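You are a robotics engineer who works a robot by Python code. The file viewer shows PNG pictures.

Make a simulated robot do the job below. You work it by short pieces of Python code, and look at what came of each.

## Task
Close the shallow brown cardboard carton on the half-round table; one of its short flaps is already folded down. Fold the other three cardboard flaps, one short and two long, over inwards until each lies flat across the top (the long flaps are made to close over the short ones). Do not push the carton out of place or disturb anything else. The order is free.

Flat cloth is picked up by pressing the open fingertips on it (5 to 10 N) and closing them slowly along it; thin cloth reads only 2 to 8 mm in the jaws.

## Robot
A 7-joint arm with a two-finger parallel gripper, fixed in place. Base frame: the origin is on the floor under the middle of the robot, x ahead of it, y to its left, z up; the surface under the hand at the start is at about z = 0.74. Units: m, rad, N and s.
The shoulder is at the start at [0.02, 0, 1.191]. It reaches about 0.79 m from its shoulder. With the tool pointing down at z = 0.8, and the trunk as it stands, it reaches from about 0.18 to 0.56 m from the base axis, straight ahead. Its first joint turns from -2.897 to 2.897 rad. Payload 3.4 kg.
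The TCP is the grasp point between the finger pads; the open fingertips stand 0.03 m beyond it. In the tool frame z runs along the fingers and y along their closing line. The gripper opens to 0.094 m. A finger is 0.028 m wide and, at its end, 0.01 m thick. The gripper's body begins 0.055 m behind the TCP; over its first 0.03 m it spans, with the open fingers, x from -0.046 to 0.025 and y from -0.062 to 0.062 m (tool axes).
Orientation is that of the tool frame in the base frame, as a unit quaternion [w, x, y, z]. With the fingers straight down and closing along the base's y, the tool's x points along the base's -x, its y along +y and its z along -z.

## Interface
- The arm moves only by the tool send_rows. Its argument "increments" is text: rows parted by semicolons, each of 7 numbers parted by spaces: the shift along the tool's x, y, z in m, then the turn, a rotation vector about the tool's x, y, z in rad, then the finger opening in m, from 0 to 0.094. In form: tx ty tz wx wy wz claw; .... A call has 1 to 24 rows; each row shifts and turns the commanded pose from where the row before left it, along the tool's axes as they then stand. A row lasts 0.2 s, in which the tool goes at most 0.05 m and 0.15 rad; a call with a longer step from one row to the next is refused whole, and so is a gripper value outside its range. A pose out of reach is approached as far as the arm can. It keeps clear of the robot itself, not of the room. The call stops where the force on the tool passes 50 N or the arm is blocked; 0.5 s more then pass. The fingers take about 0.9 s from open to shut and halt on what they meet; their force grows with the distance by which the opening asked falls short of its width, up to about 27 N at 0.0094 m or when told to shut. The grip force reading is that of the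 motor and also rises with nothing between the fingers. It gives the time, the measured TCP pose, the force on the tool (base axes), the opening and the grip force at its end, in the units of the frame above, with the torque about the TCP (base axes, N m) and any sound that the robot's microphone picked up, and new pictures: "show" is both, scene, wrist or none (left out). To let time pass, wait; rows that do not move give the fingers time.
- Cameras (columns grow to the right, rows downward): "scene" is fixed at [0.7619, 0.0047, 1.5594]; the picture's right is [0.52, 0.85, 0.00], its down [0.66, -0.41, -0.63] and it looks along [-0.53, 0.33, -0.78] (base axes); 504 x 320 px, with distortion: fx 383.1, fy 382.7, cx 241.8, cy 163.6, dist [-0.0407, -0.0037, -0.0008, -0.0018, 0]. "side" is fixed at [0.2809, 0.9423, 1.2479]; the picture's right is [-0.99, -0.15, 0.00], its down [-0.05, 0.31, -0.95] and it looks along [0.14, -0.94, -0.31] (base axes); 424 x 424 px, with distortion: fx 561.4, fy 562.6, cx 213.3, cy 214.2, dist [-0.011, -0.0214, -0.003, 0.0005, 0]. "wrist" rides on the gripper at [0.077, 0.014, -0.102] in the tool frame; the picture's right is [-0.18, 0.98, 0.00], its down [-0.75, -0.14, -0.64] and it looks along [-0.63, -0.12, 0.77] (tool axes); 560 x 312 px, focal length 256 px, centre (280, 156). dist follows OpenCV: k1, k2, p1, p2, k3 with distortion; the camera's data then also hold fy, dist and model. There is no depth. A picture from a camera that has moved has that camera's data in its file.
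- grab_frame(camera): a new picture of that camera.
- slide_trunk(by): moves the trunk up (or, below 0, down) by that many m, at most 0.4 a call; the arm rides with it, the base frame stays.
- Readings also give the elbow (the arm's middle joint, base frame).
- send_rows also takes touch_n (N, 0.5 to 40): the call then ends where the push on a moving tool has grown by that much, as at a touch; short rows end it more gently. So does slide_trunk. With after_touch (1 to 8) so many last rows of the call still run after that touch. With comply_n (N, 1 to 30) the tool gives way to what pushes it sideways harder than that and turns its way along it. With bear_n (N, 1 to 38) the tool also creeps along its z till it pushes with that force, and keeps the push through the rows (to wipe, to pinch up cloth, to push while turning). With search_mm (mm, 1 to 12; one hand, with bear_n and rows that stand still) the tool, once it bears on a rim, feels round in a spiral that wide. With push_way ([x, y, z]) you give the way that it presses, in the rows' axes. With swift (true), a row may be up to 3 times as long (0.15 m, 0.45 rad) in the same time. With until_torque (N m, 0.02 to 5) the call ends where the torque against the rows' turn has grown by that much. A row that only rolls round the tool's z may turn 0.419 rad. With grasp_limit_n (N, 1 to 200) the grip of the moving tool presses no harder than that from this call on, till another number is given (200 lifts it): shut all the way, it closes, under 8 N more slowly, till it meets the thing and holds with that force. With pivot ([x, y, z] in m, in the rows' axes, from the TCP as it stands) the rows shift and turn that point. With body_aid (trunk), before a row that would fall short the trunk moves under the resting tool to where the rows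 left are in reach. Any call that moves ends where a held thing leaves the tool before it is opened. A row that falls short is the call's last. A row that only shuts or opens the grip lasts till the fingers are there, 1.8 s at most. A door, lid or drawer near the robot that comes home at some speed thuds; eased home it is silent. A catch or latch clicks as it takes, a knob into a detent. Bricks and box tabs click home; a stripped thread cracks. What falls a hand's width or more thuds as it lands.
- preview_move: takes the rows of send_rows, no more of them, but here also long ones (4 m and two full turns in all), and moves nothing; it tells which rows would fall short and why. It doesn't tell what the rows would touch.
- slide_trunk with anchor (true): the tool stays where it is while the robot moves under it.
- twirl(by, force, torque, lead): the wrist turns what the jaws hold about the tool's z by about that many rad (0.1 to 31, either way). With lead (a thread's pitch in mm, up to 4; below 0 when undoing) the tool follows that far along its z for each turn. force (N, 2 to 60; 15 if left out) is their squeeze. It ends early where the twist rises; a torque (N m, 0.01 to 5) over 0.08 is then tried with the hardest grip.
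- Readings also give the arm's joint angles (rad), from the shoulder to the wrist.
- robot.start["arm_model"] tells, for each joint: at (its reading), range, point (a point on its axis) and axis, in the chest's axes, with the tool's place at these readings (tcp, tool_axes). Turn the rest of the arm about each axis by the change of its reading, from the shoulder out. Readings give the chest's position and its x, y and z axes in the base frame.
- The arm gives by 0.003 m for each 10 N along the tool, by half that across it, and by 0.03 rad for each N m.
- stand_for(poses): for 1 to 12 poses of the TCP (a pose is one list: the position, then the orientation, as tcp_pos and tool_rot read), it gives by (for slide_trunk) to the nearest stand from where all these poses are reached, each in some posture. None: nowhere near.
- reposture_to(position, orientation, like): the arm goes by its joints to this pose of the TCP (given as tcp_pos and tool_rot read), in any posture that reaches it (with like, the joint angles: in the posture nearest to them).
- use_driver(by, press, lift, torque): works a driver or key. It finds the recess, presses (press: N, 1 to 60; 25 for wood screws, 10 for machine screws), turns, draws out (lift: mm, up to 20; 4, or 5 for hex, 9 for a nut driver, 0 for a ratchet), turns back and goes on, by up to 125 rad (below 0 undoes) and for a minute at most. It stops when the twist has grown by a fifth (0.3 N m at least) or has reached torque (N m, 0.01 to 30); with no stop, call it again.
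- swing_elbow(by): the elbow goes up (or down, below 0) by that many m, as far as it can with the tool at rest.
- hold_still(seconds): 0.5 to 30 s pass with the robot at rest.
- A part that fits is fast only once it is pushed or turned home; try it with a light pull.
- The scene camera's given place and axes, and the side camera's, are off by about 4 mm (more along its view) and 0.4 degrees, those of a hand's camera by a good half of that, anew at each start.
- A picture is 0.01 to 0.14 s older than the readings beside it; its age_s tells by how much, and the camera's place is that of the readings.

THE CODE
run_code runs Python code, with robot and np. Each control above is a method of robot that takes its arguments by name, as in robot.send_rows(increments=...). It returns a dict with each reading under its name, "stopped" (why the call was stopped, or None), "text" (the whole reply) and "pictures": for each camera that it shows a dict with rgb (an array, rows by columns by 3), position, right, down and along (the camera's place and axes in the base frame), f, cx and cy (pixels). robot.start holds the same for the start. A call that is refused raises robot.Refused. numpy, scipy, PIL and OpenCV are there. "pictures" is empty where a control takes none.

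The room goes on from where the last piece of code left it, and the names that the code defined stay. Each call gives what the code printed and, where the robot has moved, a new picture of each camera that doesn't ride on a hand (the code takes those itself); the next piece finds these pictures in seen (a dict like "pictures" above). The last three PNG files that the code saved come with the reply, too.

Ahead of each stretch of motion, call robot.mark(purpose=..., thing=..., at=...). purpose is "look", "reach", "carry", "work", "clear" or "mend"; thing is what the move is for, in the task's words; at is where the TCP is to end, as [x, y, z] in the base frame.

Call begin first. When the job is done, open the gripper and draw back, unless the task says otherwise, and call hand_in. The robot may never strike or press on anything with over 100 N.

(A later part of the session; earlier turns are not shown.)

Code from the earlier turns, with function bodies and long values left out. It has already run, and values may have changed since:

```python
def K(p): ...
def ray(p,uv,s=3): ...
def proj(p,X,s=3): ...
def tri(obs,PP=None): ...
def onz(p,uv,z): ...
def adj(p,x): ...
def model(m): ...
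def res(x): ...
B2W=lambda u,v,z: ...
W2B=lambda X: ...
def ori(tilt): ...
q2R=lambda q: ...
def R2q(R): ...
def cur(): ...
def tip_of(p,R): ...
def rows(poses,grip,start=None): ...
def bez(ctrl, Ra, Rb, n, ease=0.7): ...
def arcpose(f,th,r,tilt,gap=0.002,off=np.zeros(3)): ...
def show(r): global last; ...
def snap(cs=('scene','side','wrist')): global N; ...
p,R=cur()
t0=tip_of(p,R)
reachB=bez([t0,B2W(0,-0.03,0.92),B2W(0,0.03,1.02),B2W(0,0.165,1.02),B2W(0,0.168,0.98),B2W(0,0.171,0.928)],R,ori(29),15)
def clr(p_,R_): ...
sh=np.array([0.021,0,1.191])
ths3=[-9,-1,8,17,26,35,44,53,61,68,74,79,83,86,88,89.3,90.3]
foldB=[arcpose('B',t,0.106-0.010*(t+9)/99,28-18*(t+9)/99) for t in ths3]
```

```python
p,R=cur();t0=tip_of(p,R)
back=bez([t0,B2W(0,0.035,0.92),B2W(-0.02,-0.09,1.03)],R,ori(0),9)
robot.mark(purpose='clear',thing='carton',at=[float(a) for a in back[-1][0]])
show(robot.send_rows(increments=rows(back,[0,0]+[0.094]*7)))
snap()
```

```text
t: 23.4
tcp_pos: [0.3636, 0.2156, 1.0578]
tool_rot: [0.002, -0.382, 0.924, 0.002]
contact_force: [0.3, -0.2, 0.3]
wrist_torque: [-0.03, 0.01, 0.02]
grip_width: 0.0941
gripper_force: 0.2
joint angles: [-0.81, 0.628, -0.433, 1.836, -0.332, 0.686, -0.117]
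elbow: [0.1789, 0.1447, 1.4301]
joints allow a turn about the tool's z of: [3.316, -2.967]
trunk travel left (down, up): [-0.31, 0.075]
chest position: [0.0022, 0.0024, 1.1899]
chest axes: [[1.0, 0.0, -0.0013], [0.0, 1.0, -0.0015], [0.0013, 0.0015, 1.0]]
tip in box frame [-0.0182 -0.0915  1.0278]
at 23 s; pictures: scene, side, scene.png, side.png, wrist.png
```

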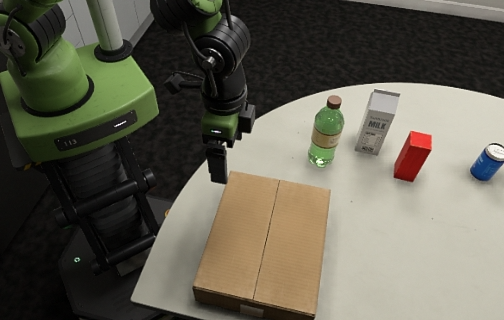

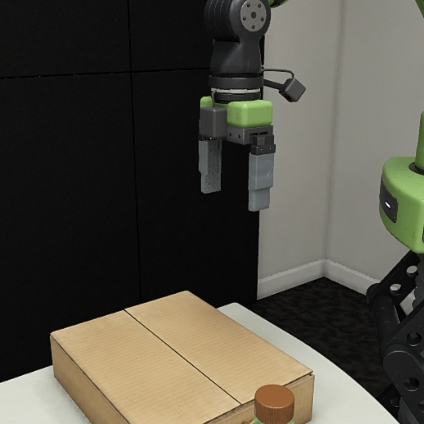

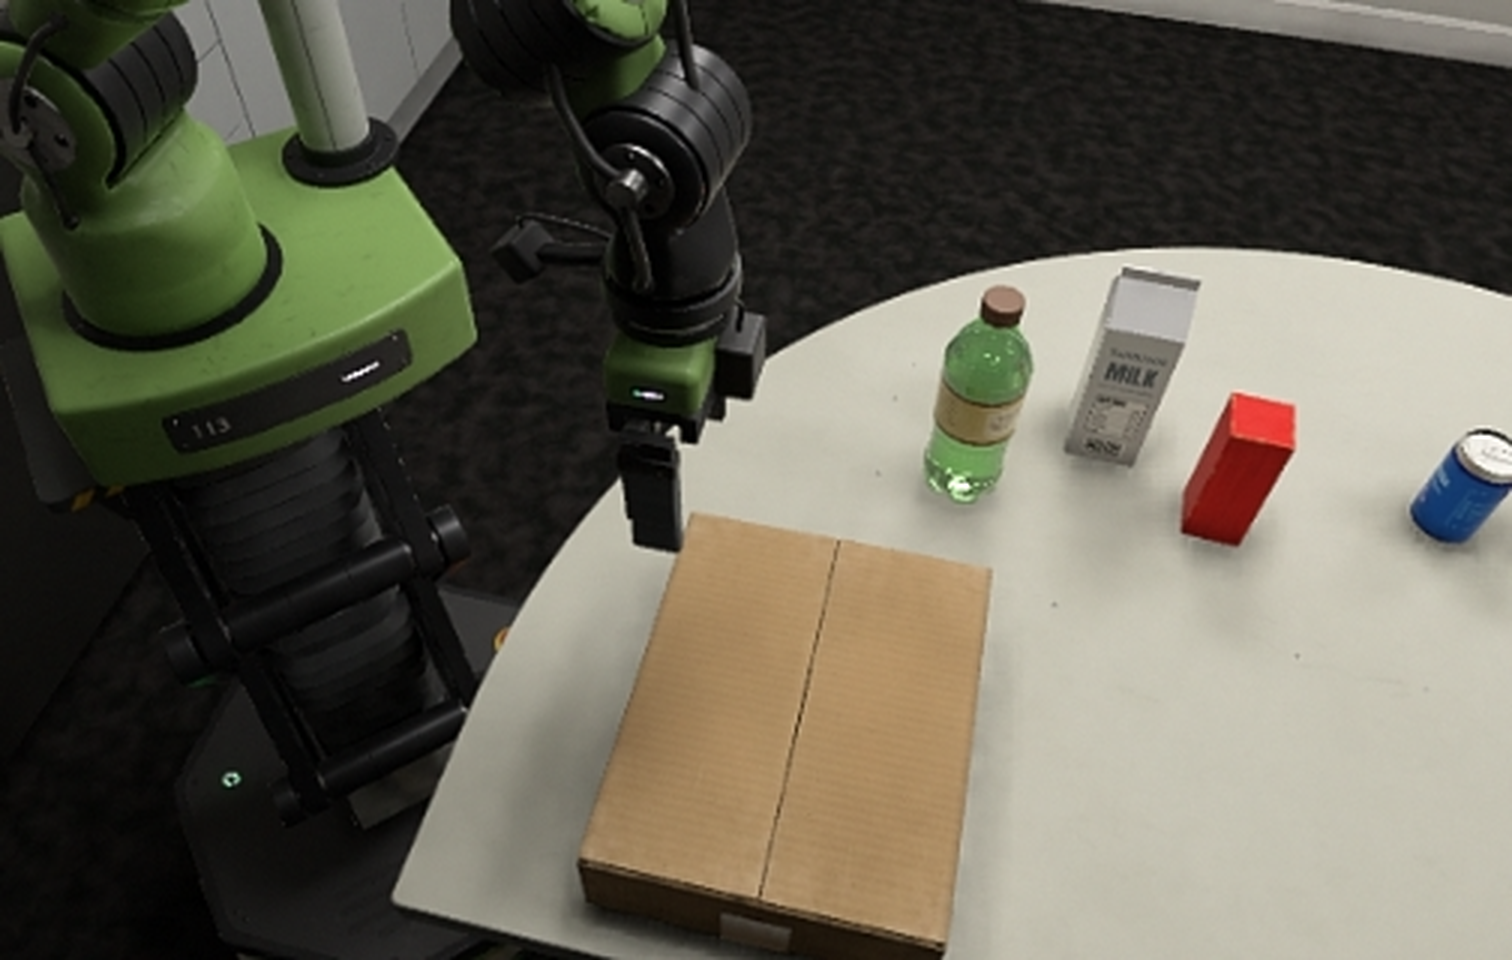

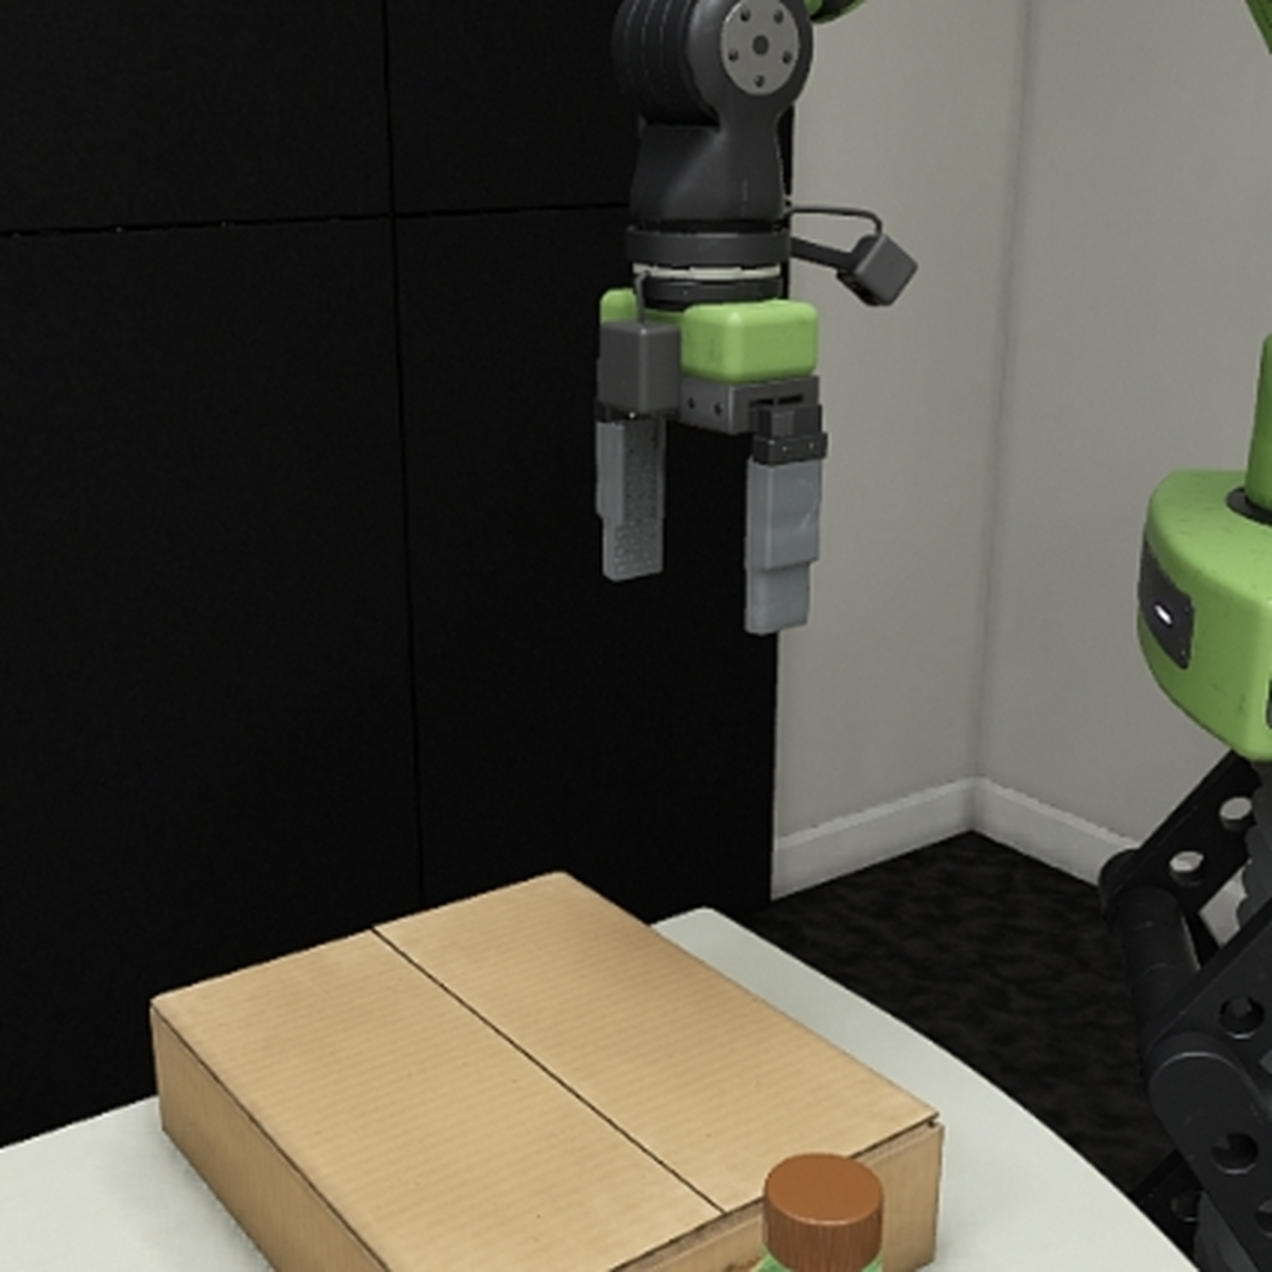

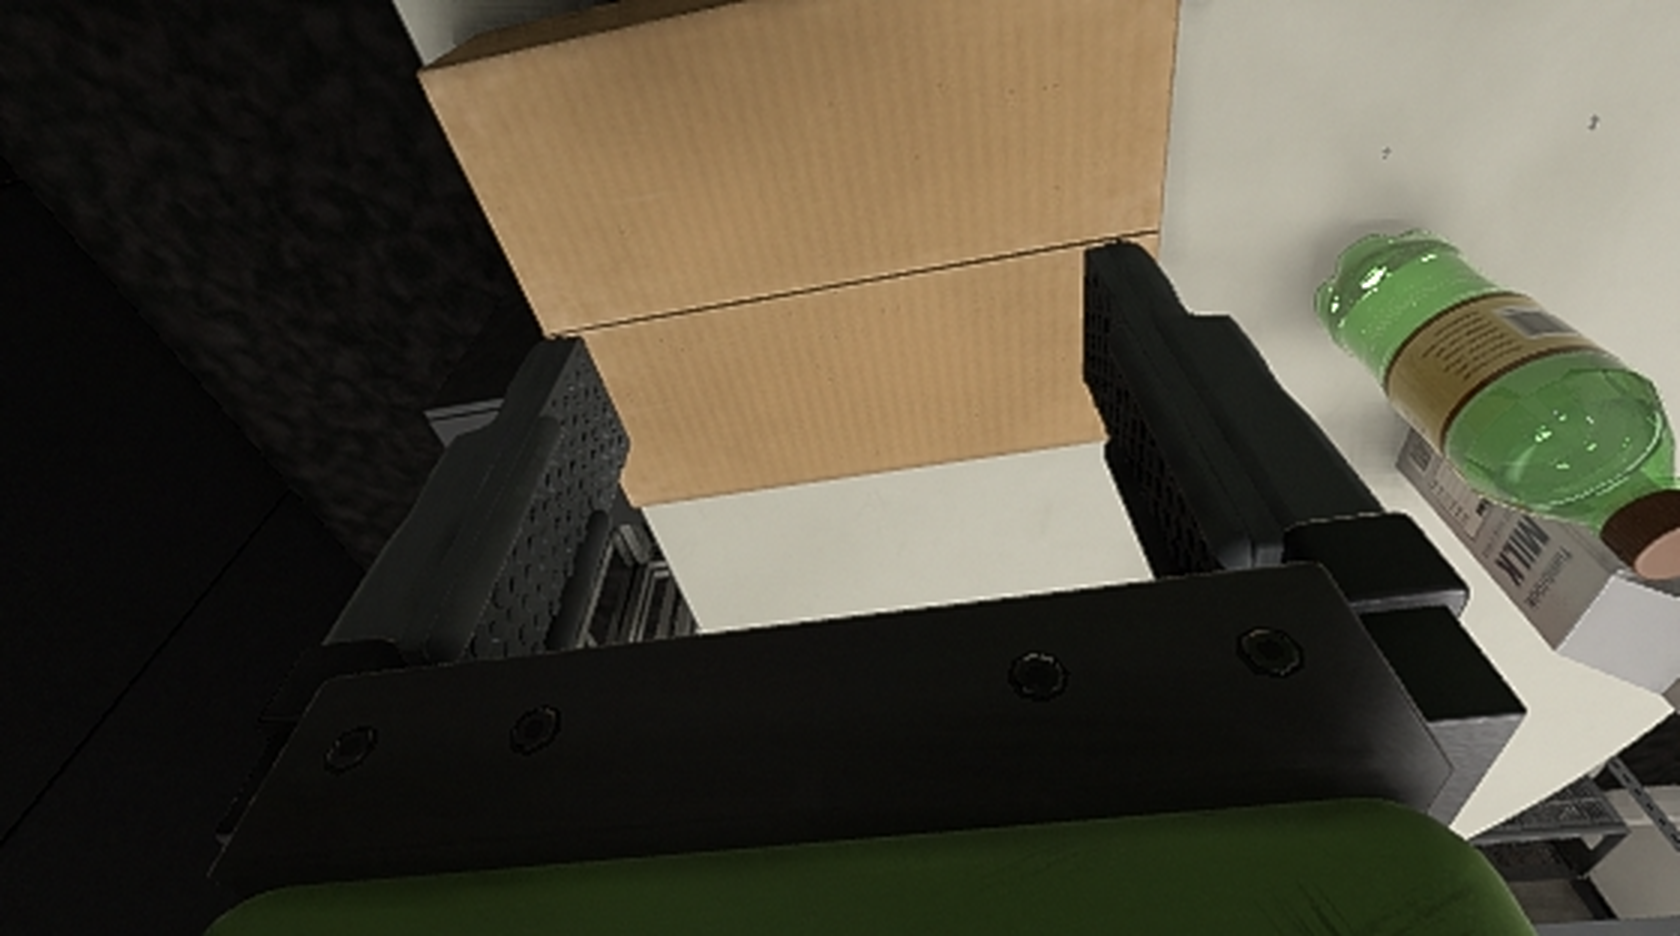

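Request:
hand_in()

```text
Handed in.
```

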